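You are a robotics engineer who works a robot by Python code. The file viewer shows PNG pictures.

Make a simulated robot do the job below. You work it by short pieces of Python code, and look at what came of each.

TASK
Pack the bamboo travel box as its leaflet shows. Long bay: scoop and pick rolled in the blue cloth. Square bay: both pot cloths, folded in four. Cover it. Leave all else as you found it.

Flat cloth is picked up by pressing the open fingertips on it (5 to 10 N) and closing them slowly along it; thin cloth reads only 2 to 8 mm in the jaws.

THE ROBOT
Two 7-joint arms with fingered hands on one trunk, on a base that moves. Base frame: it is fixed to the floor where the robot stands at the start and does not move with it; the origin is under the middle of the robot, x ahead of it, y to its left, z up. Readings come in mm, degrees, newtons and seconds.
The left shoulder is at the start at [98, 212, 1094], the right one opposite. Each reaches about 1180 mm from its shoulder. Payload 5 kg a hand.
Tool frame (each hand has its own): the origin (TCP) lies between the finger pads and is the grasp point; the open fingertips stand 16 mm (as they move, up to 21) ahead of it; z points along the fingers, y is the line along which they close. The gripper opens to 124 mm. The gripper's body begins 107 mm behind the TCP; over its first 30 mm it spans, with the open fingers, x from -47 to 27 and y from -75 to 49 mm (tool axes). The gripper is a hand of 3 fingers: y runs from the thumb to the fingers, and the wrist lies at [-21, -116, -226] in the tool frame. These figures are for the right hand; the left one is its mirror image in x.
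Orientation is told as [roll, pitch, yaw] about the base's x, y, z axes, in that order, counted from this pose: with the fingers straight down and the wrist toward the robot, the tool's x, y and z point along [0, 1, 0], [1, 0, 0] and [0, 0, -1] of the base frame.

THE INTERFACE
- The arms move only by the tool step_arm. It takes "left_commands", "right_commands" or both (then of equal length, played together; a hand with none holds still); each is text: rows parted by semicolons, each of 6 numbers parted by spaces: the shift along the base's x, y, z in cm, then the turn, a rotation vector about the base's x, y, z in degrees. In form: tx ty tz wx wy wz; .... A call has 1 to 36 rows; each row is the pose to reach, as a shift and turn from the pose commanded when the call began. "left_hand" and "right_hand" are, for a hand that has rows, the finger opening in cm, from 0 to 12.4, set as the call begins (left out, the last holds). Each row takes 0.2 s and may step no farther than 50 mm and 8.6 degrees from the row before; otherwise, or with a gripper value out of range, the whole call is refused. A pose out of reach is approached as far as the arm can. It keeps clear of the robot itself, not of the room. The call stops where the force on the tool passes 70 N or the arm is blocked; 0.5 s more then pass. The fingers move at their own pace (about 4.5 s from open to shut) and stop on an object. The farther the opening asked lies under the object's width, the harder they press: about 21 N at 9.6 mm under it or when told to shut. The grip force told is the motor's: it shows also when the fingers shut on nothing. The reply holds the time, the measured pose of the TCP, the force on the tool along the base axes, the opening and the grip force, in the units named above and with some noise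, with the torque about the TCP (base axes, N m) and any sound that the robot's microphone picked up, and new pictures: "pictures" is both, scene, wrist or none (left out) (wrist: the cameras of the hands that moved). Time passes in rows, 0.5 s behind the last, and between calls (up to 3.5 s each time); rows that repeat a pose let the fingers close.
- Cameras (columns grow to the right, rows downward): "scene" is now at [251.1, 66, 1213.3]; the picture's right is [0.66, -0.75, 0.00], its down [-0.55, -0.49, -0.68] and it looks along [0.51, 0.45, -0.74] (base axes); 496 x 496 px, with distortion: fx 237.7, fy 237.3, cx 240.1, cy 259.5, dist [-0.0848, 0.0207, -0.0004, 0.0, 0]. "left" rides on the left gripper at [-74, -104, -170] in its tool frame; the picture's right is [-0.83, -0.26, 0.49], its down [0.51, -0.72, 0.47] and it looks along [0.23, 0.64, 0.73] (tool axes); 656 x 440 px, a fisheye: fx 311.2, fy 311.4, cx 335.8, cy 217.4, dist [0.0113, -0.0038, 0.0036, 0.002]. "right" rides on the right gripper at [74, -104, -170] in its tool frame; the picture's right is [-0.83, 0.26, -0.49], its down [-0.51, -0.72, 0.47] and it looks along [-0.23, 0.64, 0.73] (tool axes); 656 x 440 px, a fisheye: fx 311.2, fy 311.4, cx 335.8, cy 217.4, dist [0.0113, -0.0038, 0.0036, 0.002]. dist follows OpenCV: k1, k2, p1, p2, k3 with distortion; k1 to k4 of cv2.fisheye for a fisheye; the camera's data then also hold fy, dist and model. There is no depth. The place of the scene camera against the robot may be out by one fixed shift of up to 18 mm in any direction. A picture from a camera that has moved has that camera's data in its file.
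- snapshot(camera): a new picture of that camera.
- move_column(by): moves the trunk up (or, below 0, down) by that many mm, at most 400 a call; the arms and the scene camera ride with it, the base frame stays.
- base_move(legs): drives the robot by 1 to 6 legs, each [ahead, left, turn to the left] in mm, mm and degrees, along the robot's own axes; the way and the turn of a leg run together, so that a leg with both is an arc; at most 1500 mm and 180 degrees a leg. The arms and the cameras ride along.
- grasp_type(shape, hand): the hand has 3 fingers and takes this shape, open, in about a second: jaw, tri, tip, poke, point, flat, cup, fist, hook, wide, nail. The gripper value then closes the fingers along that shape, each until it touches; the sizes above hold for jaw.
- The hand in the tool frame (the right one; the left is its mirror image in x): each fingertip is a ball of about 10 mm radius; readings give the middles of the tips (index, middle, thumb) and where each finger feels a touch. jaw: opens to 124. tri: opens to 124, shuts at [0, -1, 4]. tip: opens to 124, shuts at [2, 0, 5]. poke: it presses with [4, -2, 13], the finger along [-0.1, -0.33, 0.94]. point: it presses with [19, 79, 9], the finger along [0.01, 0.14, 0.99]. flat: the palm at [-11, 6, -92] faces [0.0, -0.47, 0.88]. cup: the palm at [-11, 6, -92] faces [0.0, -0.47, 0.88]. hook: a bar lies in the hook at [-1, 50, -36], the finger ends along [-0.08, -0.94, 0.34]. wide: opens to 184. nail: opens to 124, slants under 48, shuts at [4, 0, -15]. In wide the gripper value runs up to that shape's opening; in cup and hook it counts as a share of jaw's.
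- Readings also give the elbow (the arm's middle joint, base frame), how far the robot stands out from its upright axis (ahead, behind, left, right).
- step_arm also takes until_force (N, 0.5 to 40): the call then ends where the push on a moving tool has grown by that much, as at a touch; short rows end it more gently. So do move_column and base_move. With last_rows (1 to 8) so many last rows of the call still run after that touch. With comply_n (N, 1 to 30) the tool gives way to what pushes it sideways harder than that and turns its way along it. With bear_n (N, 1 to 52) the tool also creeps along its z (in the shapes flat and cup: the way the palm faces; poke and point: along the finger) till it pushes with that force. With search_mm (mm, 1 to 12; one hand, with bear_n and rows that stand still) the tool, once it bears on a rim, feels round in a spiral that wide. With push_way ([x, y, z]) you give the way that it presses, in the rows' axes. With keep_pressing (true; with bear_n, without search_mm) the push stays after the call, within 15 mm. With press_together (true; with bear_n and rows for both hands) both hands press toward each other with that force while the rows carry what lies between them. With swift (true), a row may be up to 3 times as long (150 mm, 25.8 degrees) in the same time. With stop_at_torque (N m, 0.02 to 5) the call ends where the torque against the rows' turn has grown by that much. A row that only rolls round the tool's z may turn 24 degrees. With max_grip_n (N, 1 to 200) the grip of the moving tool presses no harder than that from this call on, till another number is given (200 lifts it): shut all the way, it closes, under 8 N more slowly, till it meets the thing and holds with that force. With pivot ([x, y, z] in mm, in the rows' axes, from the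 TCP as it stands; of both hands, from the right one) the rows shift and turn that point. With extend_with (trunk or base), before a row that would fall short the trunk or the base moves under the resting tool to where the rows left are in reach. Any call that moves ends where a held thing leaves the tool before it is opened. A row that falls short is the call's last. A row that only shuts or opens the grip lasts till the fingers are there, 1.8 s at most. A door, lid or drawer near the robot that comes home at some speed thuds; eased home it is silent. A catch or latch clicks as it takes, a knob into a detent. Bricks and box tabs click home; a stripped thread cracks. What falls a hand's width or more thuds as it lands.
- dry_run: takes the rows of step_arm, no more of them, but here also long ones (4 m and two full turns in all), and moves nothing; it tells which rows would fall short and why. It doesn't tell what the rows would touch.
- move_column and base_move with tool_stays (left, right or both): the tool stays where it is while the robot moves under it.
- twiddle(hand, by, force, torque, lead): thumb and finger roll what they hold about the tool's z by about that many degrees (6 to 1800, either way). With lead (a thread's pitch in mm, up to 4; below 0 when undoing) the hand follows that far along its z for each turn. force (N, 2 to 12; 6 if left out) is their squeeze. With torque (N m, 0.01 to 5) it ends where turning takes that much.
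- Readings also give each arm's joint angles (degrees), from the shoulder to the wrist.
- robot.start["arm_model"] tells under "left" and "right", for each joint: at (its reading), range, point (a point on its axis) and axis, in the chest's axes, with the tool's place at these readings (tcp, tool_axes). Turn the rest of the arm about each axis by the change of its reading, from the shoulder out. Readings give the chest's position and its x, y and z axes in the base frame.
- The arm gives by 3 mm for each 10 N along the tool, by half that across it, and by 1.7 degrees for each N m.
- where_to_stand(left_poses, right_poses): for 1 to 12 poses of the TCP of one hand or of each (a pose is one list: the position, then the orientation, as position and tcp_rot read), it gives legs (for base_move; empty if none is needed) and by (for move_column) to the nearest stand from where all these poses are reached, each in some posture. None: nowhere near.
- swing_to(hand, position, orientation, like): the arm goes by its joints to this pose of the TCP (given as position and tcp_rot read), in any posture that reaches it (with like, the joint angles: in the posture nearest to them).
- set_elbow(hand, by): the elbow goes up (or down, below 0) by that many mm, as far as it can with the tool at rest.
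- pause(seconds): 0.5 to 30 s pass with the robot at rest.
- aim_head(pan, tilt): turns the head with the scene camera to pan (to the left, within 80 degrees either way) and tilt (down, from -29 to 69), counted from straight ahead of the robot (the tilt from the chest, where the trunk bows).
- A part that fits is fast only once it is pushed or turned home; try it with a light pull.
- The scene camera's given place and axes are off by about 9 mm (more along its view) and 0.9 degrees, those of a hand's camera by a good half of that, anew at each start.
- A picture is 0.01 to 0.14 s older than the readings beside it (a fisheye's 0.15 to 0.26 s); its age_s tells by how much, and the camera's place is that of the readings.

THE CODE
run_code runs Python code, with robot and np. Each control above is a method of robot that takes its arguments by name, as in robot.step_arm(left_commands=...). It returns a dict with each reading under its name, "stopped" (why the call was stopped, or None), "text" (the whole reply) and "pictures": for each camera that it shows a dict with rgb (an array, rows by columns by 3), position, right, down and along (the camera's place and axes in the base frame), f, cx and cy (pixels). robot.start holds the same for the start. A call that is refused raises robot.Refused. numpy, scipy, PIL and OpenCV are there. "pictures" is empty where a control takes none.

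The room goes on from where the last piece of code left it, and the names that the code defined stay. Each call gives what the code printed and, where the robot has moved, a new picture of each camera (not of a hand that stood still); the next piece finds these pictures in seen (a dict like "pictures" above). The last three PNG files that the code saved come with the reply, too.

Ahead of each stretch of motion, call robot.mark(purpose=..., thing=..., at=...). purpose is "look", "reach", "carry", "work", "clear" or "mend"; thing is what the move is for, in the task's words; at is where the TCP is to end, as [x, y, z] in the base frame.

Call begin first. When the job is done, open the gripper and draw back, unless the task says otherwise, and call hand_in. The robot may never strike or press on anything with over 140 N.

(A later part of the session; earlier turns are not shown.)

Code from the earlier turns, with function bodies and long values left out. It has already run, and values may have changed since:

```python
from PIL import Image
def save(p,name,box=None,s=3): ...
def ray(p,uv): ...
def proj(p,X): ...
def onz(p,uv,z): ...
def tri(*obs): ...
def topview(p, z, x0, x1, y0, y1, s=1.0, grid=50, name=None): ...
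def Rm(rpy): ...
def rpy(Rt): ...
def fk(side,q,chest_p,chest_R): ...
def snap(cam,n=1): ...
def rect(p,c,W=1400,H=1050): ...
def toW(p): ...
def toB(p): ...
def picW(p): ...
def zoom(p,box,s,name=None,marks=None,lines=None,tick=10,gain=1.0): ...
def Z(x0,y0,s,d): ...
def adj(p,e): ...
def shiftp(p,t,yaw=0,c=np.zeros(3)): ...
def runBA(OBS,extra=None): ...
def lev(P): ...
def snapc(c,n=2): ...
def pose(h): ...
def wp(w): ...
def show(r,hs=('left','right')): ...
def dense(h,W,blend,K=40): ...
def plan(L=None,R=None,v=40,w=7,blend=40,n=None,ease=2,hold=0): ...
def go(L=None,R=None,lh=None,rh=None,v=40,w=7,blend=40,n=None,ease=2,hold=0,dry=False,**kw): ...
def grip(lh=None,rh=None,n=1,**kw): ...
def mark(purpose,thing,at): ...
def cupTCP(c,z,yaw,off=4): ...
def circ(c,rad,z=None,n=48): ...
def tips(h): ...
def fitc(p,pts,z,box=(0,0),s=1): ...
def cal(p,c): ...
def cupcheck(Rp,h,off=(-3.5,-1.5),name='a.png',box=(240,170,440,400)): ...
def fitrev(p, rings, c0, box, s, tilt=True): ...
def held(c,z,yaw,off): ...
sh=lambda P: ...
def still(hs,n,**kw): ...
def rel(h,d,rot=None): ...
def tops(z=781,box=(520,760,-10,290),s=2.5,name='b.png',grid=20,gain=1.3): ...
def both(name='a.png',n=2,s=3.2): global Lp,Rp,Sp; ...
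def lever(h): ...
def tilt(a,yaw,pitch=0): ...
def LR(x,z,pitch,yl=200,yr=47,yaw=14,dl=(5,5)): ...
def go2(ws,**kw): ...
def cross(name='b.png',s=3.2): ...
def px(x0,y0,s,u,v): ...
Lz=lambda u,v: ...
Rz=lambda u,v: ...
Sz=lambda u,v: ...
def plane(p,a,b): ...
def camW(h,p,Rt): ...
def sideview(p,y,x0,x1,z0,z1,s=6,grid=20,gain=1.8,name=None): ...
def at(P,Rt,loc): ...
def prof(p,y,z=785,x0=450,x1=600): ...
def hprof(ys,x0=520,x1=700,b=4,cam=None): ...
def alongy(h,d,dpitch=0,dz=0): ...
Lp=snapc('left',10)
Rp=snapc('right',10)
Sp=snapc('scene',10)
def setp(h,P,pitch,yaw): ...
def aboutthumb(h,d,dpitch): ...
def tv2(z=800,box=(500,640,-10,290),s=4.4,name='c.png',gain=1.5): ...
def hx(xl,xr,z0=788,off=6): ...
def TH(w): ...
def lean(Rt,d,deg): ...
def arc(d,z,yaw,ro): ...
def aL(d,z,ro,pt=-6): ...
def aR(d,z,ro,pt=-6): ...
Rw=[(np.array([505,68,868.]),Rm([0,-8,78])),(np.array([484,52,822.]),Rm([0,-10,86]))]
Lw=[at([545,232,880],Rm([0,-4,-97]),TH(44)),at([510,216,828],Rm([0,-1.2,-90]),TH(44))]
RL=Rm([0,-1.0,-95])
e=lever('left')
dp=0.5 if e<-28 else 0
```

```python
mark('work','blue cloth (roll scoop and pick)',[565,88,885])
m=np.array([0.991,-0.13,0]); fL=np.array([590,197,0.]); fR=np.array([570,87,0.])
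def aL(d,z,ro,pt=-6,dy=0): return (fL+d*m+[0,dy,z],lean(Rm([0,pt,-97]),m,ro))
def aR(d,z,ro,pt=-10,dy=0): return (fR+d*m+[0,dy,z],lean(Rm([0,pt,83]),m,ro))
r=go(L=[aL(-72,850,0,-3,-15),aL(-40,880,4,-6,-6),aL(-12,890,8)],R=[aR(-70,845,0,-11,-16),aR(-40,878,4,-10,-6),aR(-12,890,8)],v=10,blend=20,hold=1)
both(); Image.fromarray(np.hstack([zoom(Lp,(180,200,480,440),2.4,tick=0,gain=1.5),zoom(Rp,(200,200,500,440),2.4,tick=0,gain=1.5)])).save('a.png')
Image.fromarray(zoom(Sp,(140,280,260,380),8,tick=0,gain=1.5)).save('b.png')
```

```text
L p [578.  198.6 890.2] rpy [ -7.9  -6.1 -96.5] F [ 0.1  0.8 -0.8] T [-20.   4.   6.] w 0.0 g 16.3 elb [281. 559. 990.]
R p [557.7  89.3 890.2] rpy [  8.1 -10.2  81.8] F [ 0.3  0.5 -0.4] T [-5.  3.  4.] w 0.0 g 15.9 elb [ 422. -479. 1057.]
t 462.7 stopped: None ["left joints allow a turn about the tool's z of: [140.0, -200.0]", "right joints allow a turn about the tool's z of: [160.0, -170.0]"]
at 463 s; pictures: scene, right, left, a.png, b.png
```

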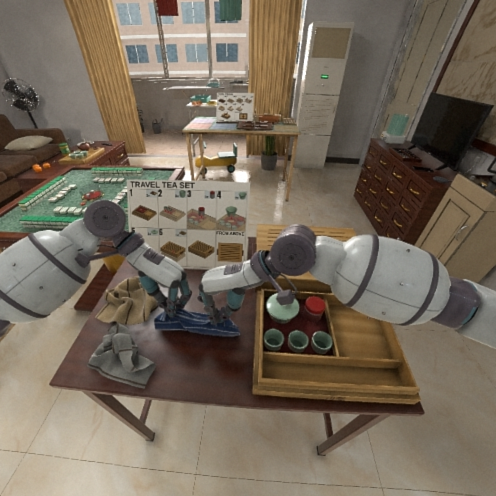

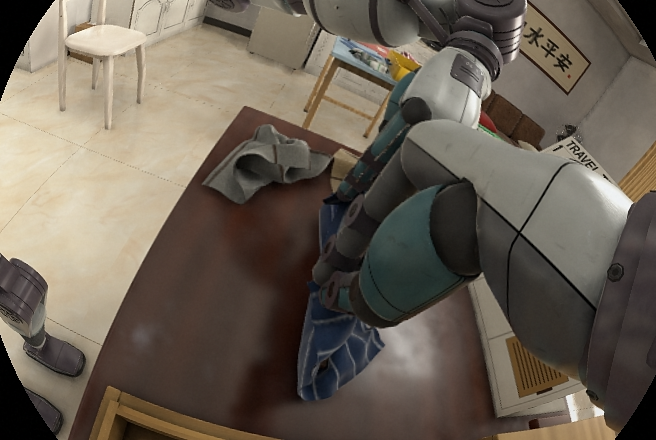

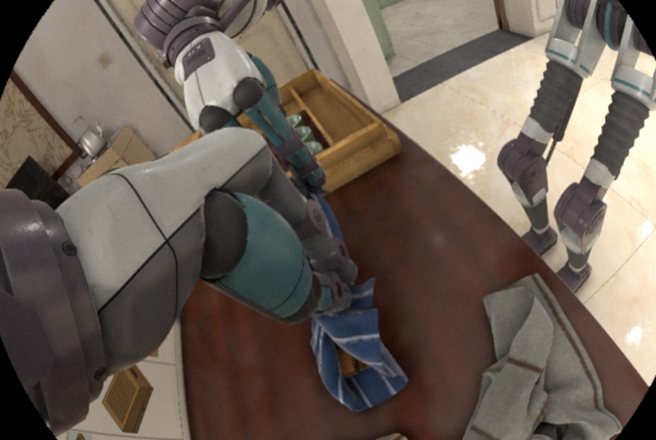

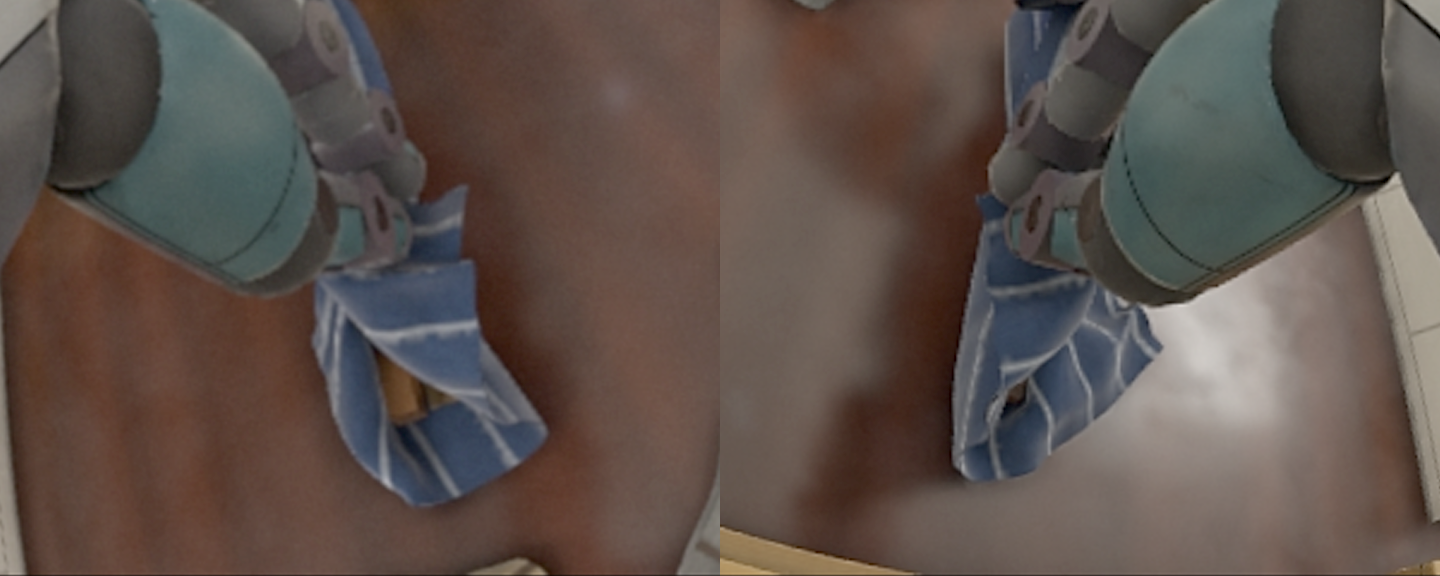

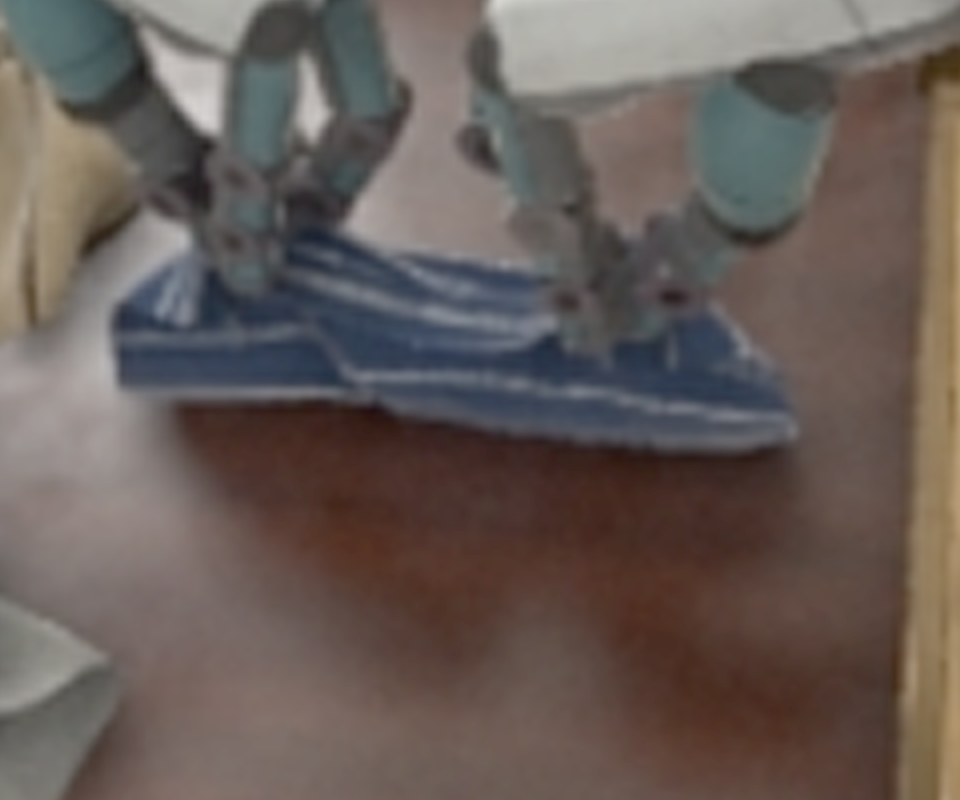

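```python
r=go(L=[aL(8,938,14)],R=[aR(8,924,14)],v=7,hold=2)
both(); Image.fromarray(np.hstack([zoom(Lp,(250,240,450,440),3.5,tick=0,gain=1.6),zoom(Rp,(240,240,440,440),3.5,tick=0,gain=1.6)])).save('a.png')
Image.fromarray(zoom(Sp,(140,270,260,370),8,tick=0,gain=1.5)).save('b.png')
tv2(790,(500,700,0,310),s=3.4)
```

```text
L p [597.9 196.  937.8] rpy [-14.1  -5.5 -95.4] F [ 0.4  0.5 -0.9] T [-16.  12.   2.] w 0.0 g 16.2 elb [ 324.  540. 1005.]
R p [578.   86.  923.8] rpy [14.1 -9.5 80.6] F [0.4 0.7 0.2] T [-12.   3.   8.] w 0.0 g 16.1 elb [ 436. -471. 1073.]
t 465.2 stopped: None ["left joints allow a turn about the tool's z of: [130.0, -220.0]", "right joints allow a turn about the tool's z of: [170.0, -170.0]"]
at 465 s; pictures: scene, right, left, a.png, b.png, c.png
```

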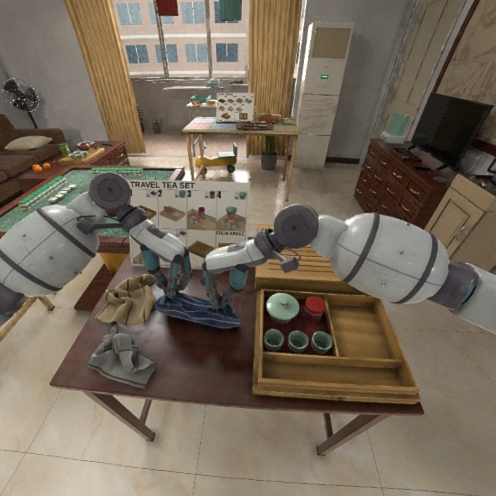

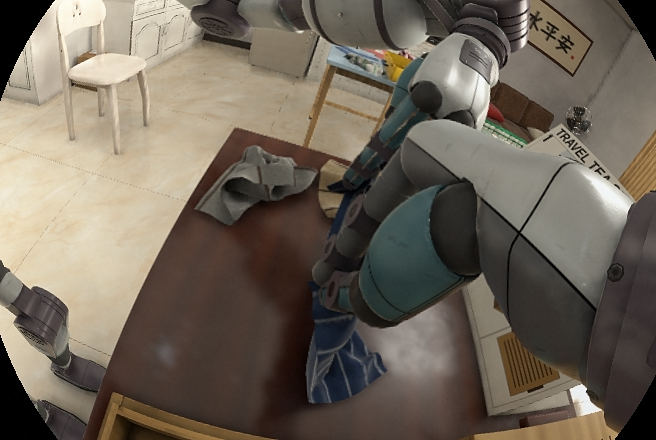

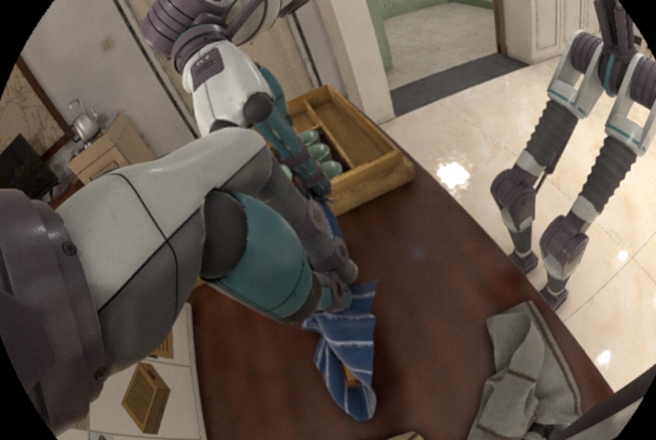

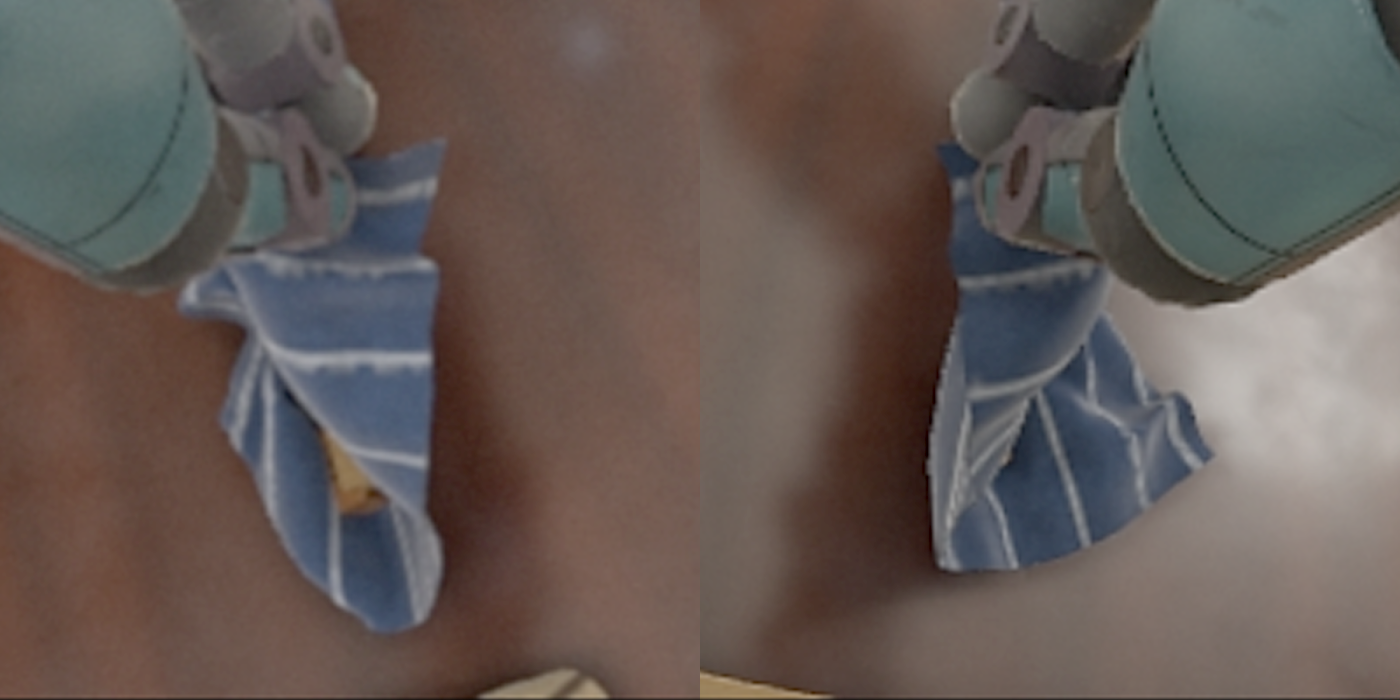

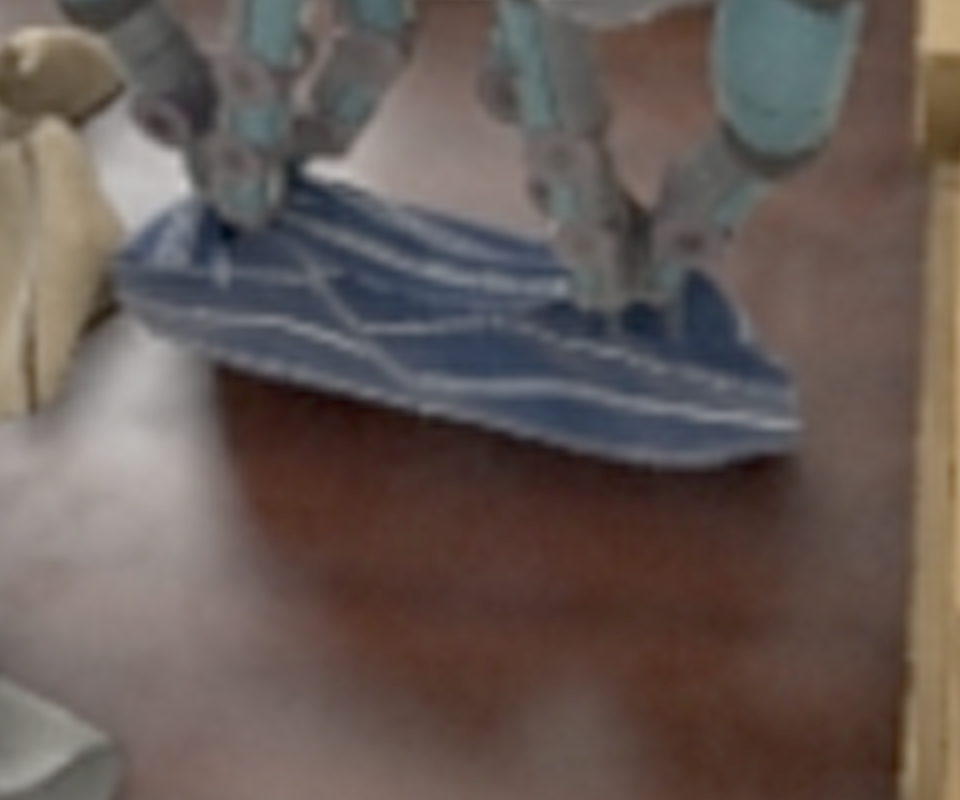

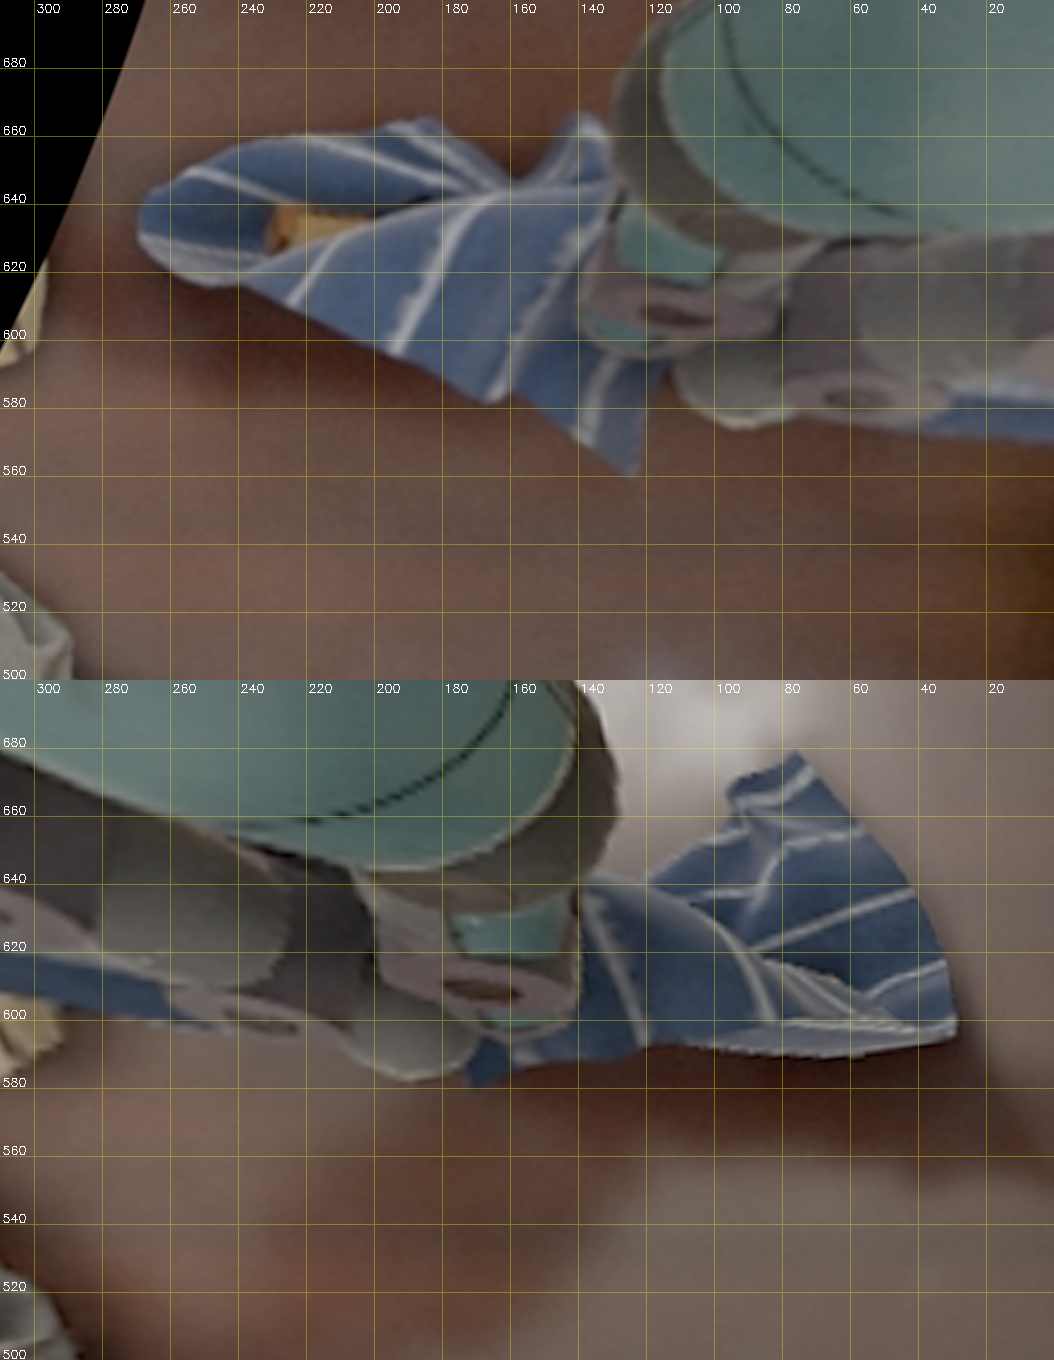

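```python
r=go(L=[aL(16,940,18)],R=[aR(26,948,18)],v=7,hold=2)
both(); Image.fromarray(np.hstack([zoom(Lp,(250,240,450,440),3.5,tick=0,gain=1.6),zoom(Rp,(240,240,440,440),3.5,tick=0,gain=1.6)])).save('a.png')
tv2(790,(520,720,0,310),s=3.4)
```

```text
L p [605.5 195.2 940. ] rpy [-17.9  -5.8 -95.1] F [ 0.4  0.4 -0.9] T [-15.  10.   3.] w 0.0 g 16.1 elb [ 338.  529. 1005.]
R p [596.1  83.2 948.5] rpy [ 18.3 -10.1  79.8] F [ 0.4  0.7 -0.2] T [-8.  4.  8.] w 0.0 g 15.5 elb [ 443. -463. 1077.]
t 467.3 stopped: None ["left joints allow a turn about the tool's z of: [130.0, -210.0]", "right joints allow a turn about the tool's z of: [210.0, -160.0]"]
at 468 s; pictures: scene, right, left, a.png, c.png
```

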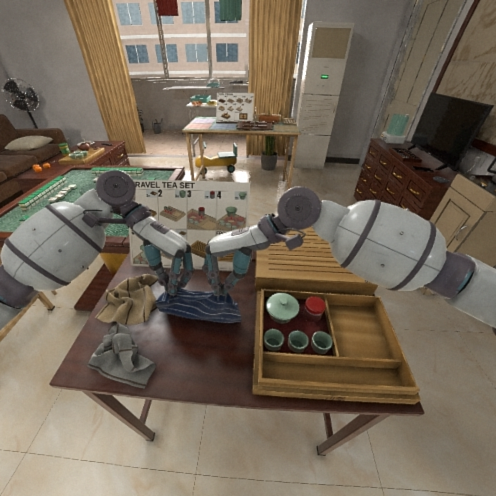

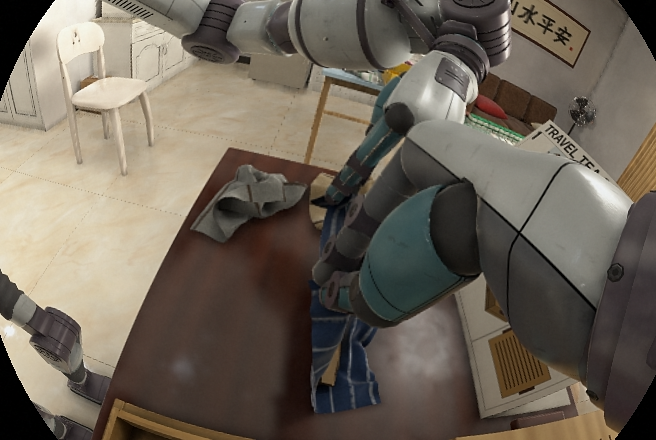

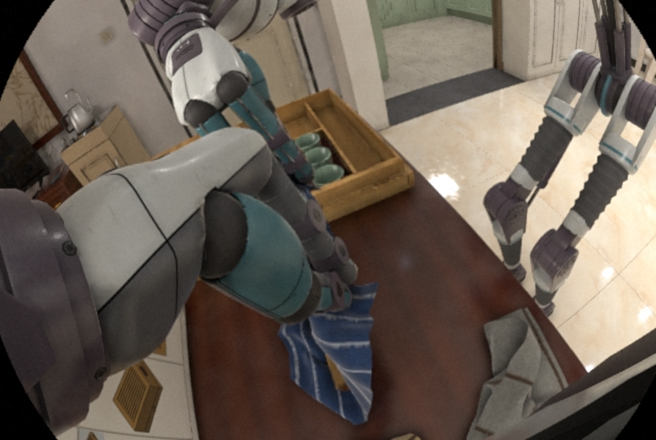

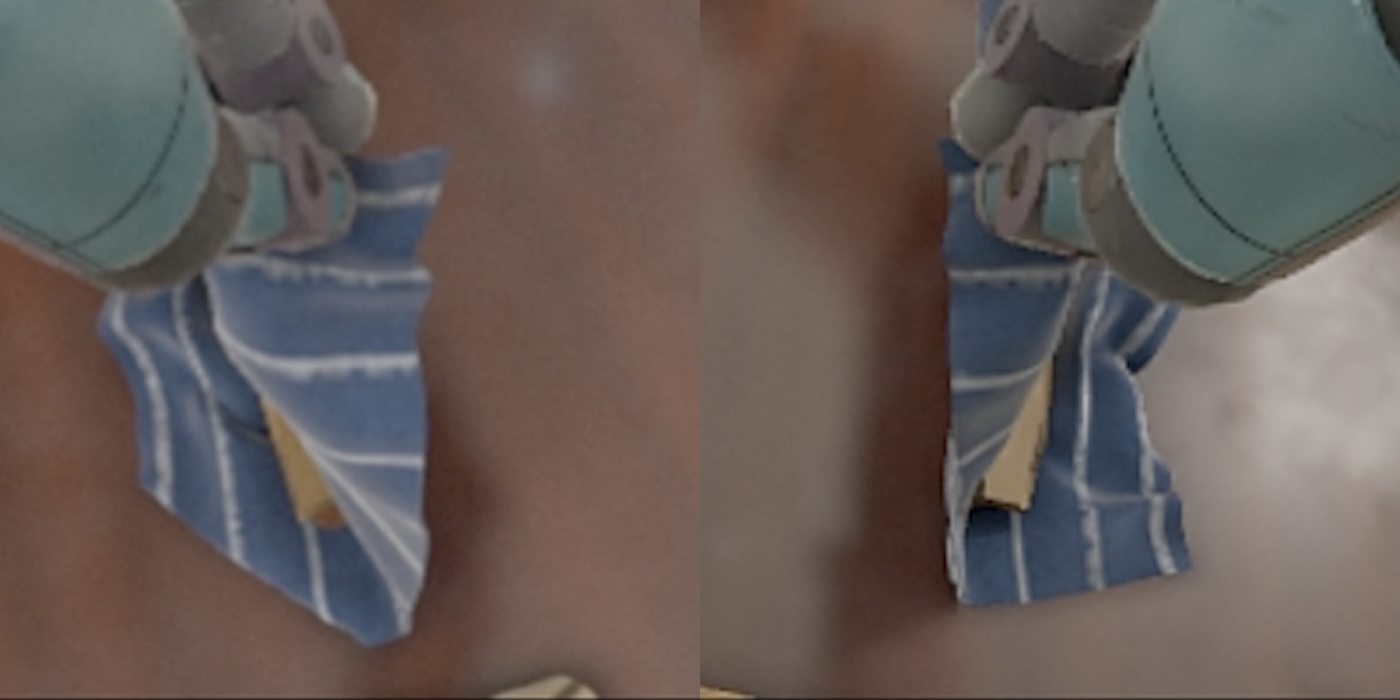

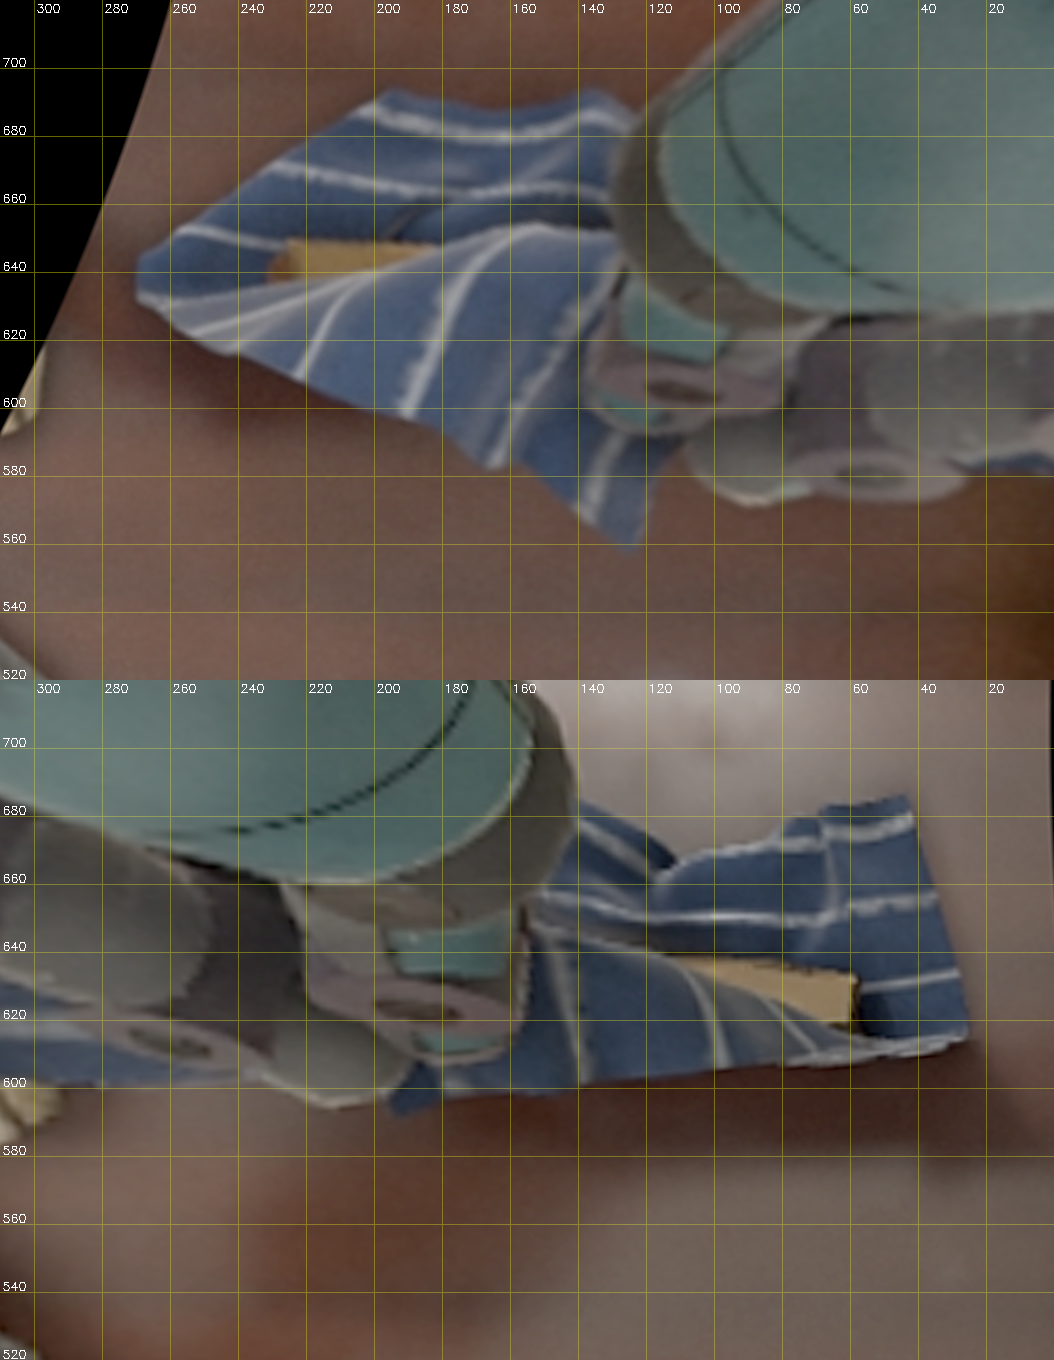

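```python
mark('work','blue cloth (roll scoop and pick)',[742,80,812])
def P2(x,y,z,yaw,ro,pt): return (np.array([x,y,z],float),lean(Rm([0,pt,yaw]),[1,-0.05],ro))
Lw=[P2(665,196,932,-95,24,-7),P2(722,194,890,-94,22,-8),P2(748,192,845,-93,16,-8),P2(750,191,820,-93,12,-8)]
Rw=[P2(656,84,936,83,24,-8),P2(714,82,890,85,22,-6),P2(740,81,842,87,16,-5),P2(742,80,815,87,12,-5)]
go(L=Lw,R=Rw,v=14,blend=30,dry=True)
r=go(L=Lw,R=Rw,v=14,blend=30,hold=1)
both(); tv2(790,(560,800,0,310),s=3.0)
topview(Sp,790,540,800,0,340,3.4,grid=20,name='b.png');
```

```text
DRY [18, 18] every row is in reach
left fingertips at the last pose, as now bent (base frame): [[962.0, 553.0, 818.0], [964.0, 529.0, 812.0], [976.0, 545.0, 813.0]]
right fingertips at the last pose, as now bent (base frame): [[854.0, 536.0, 812.0], [860.0, 513.0, 808.0], [845.0, 524.0, 810.0]]
L p [749.9 190.6 819.9] rpy [-12.3  -7.8 -91.5] F [ 0.6  0.5 -0.4] T [-12.  12.  -1.] w 0.0 g 16.3 elb [397. 451. 987.]
R p [741.9  79.6 814.8] rpy [11.9 -4.8 85.9] F [-0.1  0.5  0.3] T [-10.  -4.   2.] w 0.0 g 16.3 elb [ 482. -365. 1049.]
t 471.6 stopped: None ["left joints allow a turn about the tool's z of: [110.0, -230.0]", "right joints allow a turn about the tool's z of: [210.0, -120.0]"]
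at 472 s; pictures: scene, right, left, a.png, c.png, b.png
```

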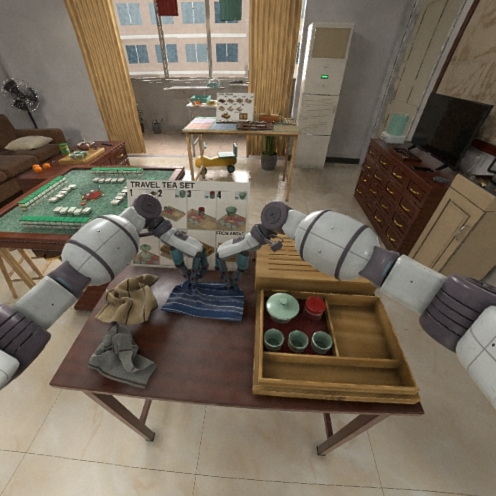

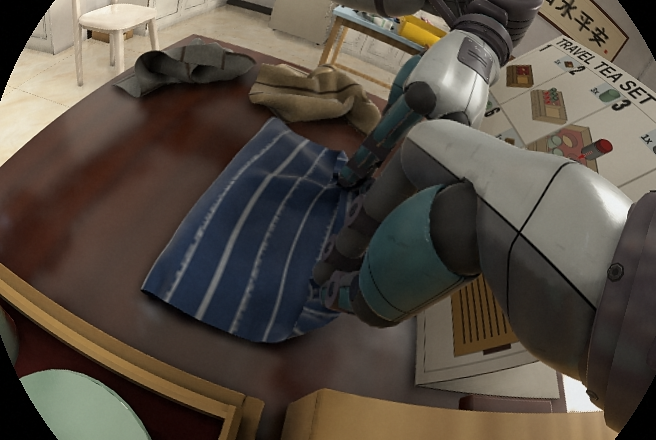

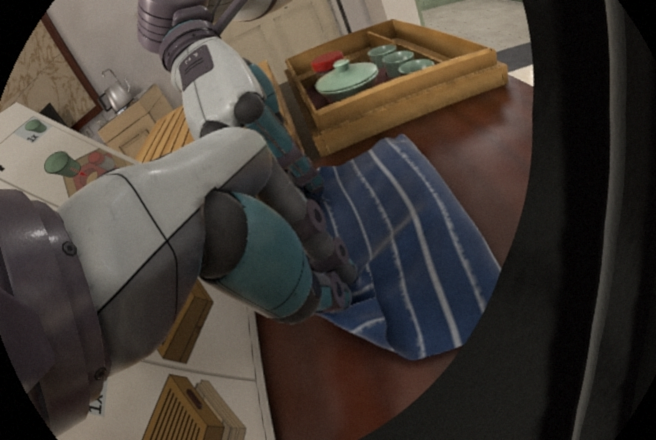

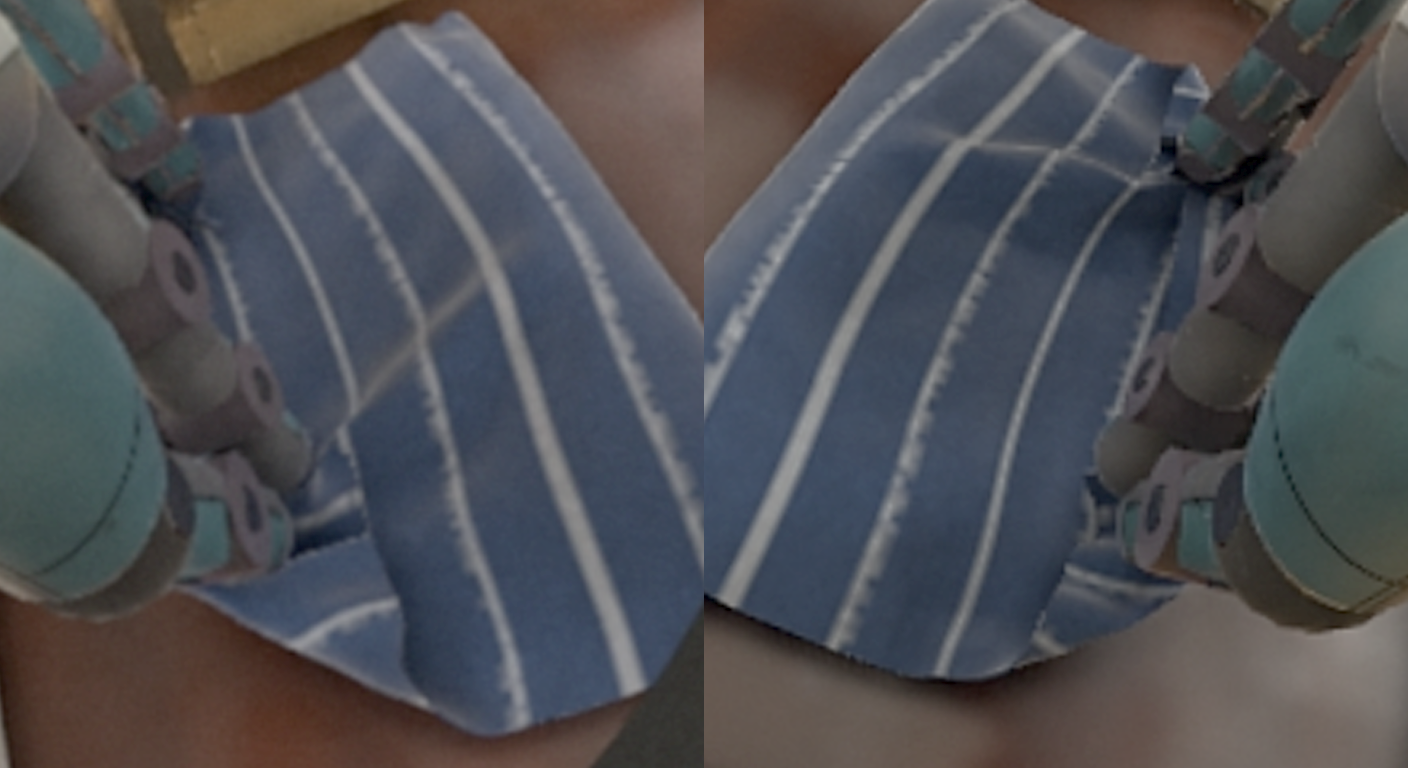

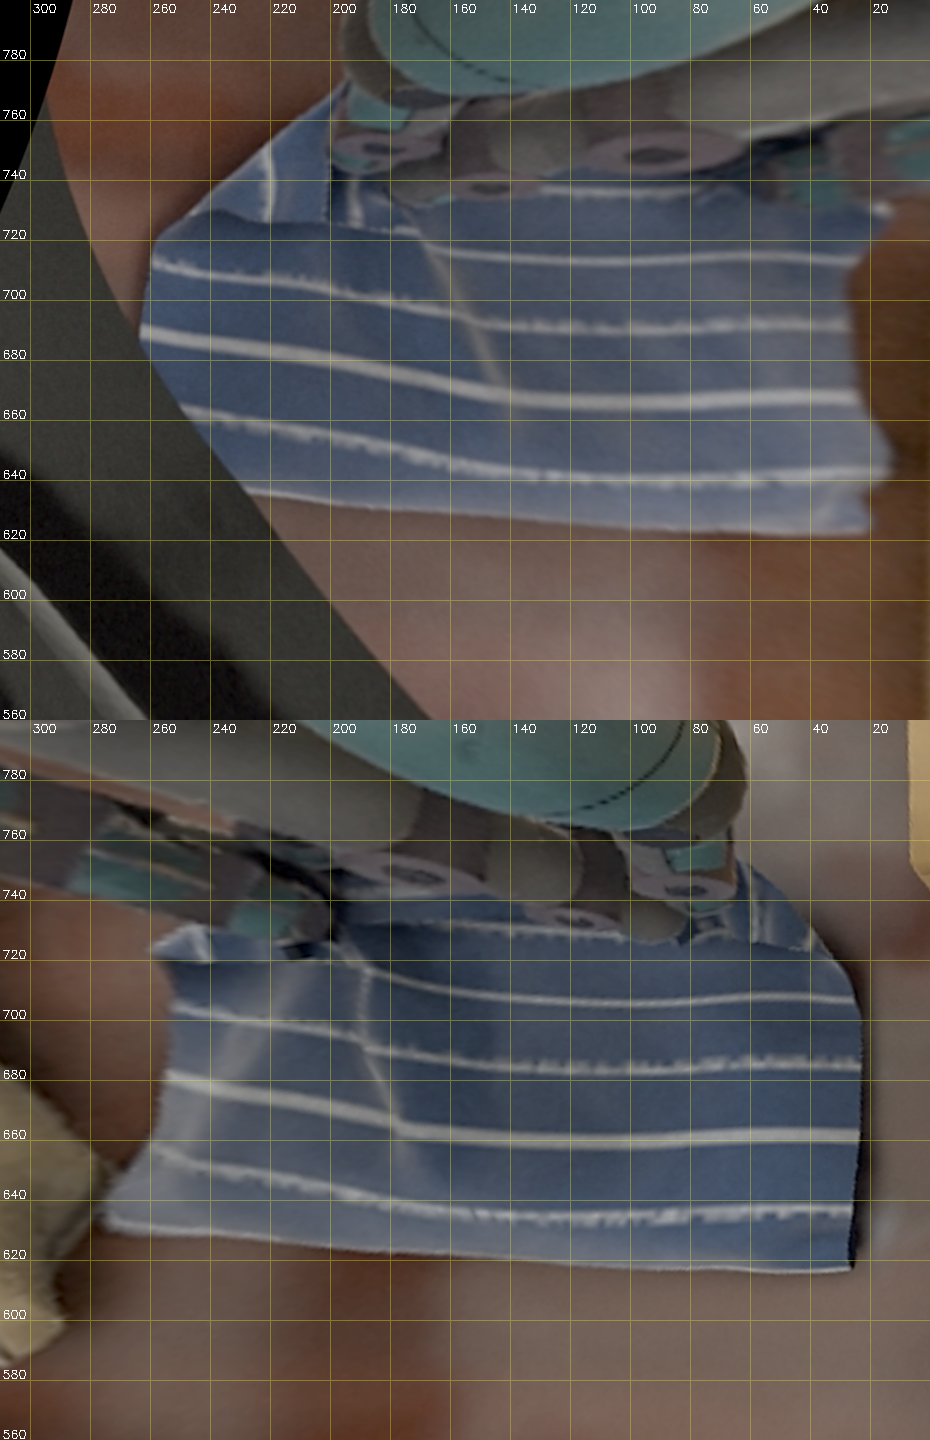

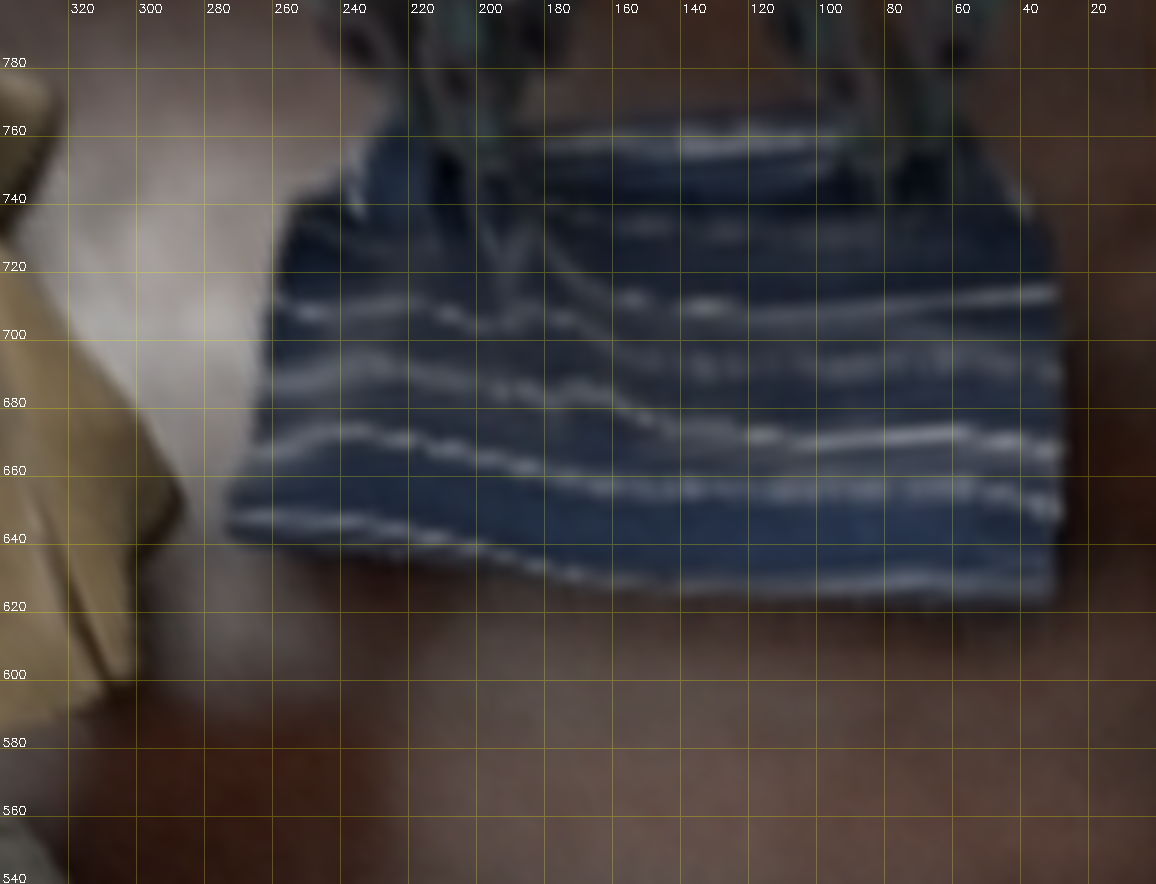

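```python
mark('clear','blue cloth',[748,80,850])
r=go(L=[rel('left',[5,0,-11])],R=[rel('right',[5,0,-11])],v=6,ease=1)
r=go(L=[rel('left',[0,6,2])],R=[rel('right',[0,-6,2])],n=3,ease=0.5,lh=30,rh=30,hold=1)
mark('reach','blue cloth roll',[648,143,860])
Lw=[rel('left',[4,8,40]),[690,290,930,0,0,-70],[610,380,960,0,0,-45]]
Rw=[rel('right',[4,-6,40]),[700,100,885,0,0,45],[650,143,862,0,0,-4]]
go(L=Lw,R=Rw,v=25,w=8,blend=30,dry=True)
r=go(L=Lw,R=Rw,v=[12,30,30],w=8,blend=30,rh=52,hold=1)
both(); tv2(790,(560,800,0,310),s=3.0)
topview(Sp,790,540,800,0,340,3.4,grid=20,name='b.png');
```

```text
L p [754.6 190.9 809.2] rpy [-12.3  -7.8 -91.5] F [ 0.4  0.6 -0.3] T [-14.   9.   0.] w 0.0 g 15.6 elb [399. 446. 985.]
R p [746.9  79.5 804. ] rpy [12.  -4.8 85.9] F [0.  0.6 0. ] T [-9. -1.  4.] w 0.0 g 15.6 elb [ 481. -359. 1045.]
t 472.9 stopped: None ["left joints allow a turn about the tool's z of: [100.0, -230.0]", "right joints allow a turn about the tool's z of: [210.0, -120.0]"]
L p [755.2 197.8 811. ] rpy [-12.3  -8.  -91.3] F [ 0.8  4.4 -0.6] T [-31.  12.  10.] w 29.5 g 0.0 elb [398. 449. 987.]
R p [747.3  72.5 805.4] rpy [11.9 -5.  85.8] F [ 0.2 -3.2  0.2] T [6. 4. 1.] w 28.9 g 0.1 elb [ 479. -365. 1044.]
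t 474.2 stopped: None ['left_touch: [-, [17.3, 68.4, -37.2], -]', 'right_touch: [-, [-14.0, 69.0, -37.9], -]', "left joints allow a turn about the tool's z of: [100.0, -230.0]", "right joints allow a turn about the tool's z of: [210.0, -120.0]"]
DRY [16, 16] every row is in reach
left fingertips at the last pose, as now bent (base frame): [[1099.0, 702.0, 955.0], [1120.0, 690.0, 955.0], [1134.0, 740.0, 957.0]]
right fingertips at the last pose, as now bent (base frame): [[911.0, 609.0, 857.0], [887.0, 605.0, 858.0], [896.0, 657.0, 858.0]]
L p [609.5 378.5 960.5] rpy [ -0.3   0.1 -45.2] F [ 0.5  0.4 -0.6] T [-10.   6.  -5.] w 30.0 g 0.1 elb [ 149.  673. 1140.]
R p [649.5 144.3 861.6] rpy [ 0.   0.4 -4.1] F [ 0.3  0.1 -0.2] T [-2.  2.  2.] w 52.8 g 0.1 elb [ 495. -308. 1040.]
t 478.2 stopped: None ["left joints allow a turn about the tool's z of: [170.0, -160.0]", "right joints allow a turn about the tool's z of: [80.0, -250.0]"]
at 478 s; pictures: scene, right, left, a.png, c.png, b.png
```

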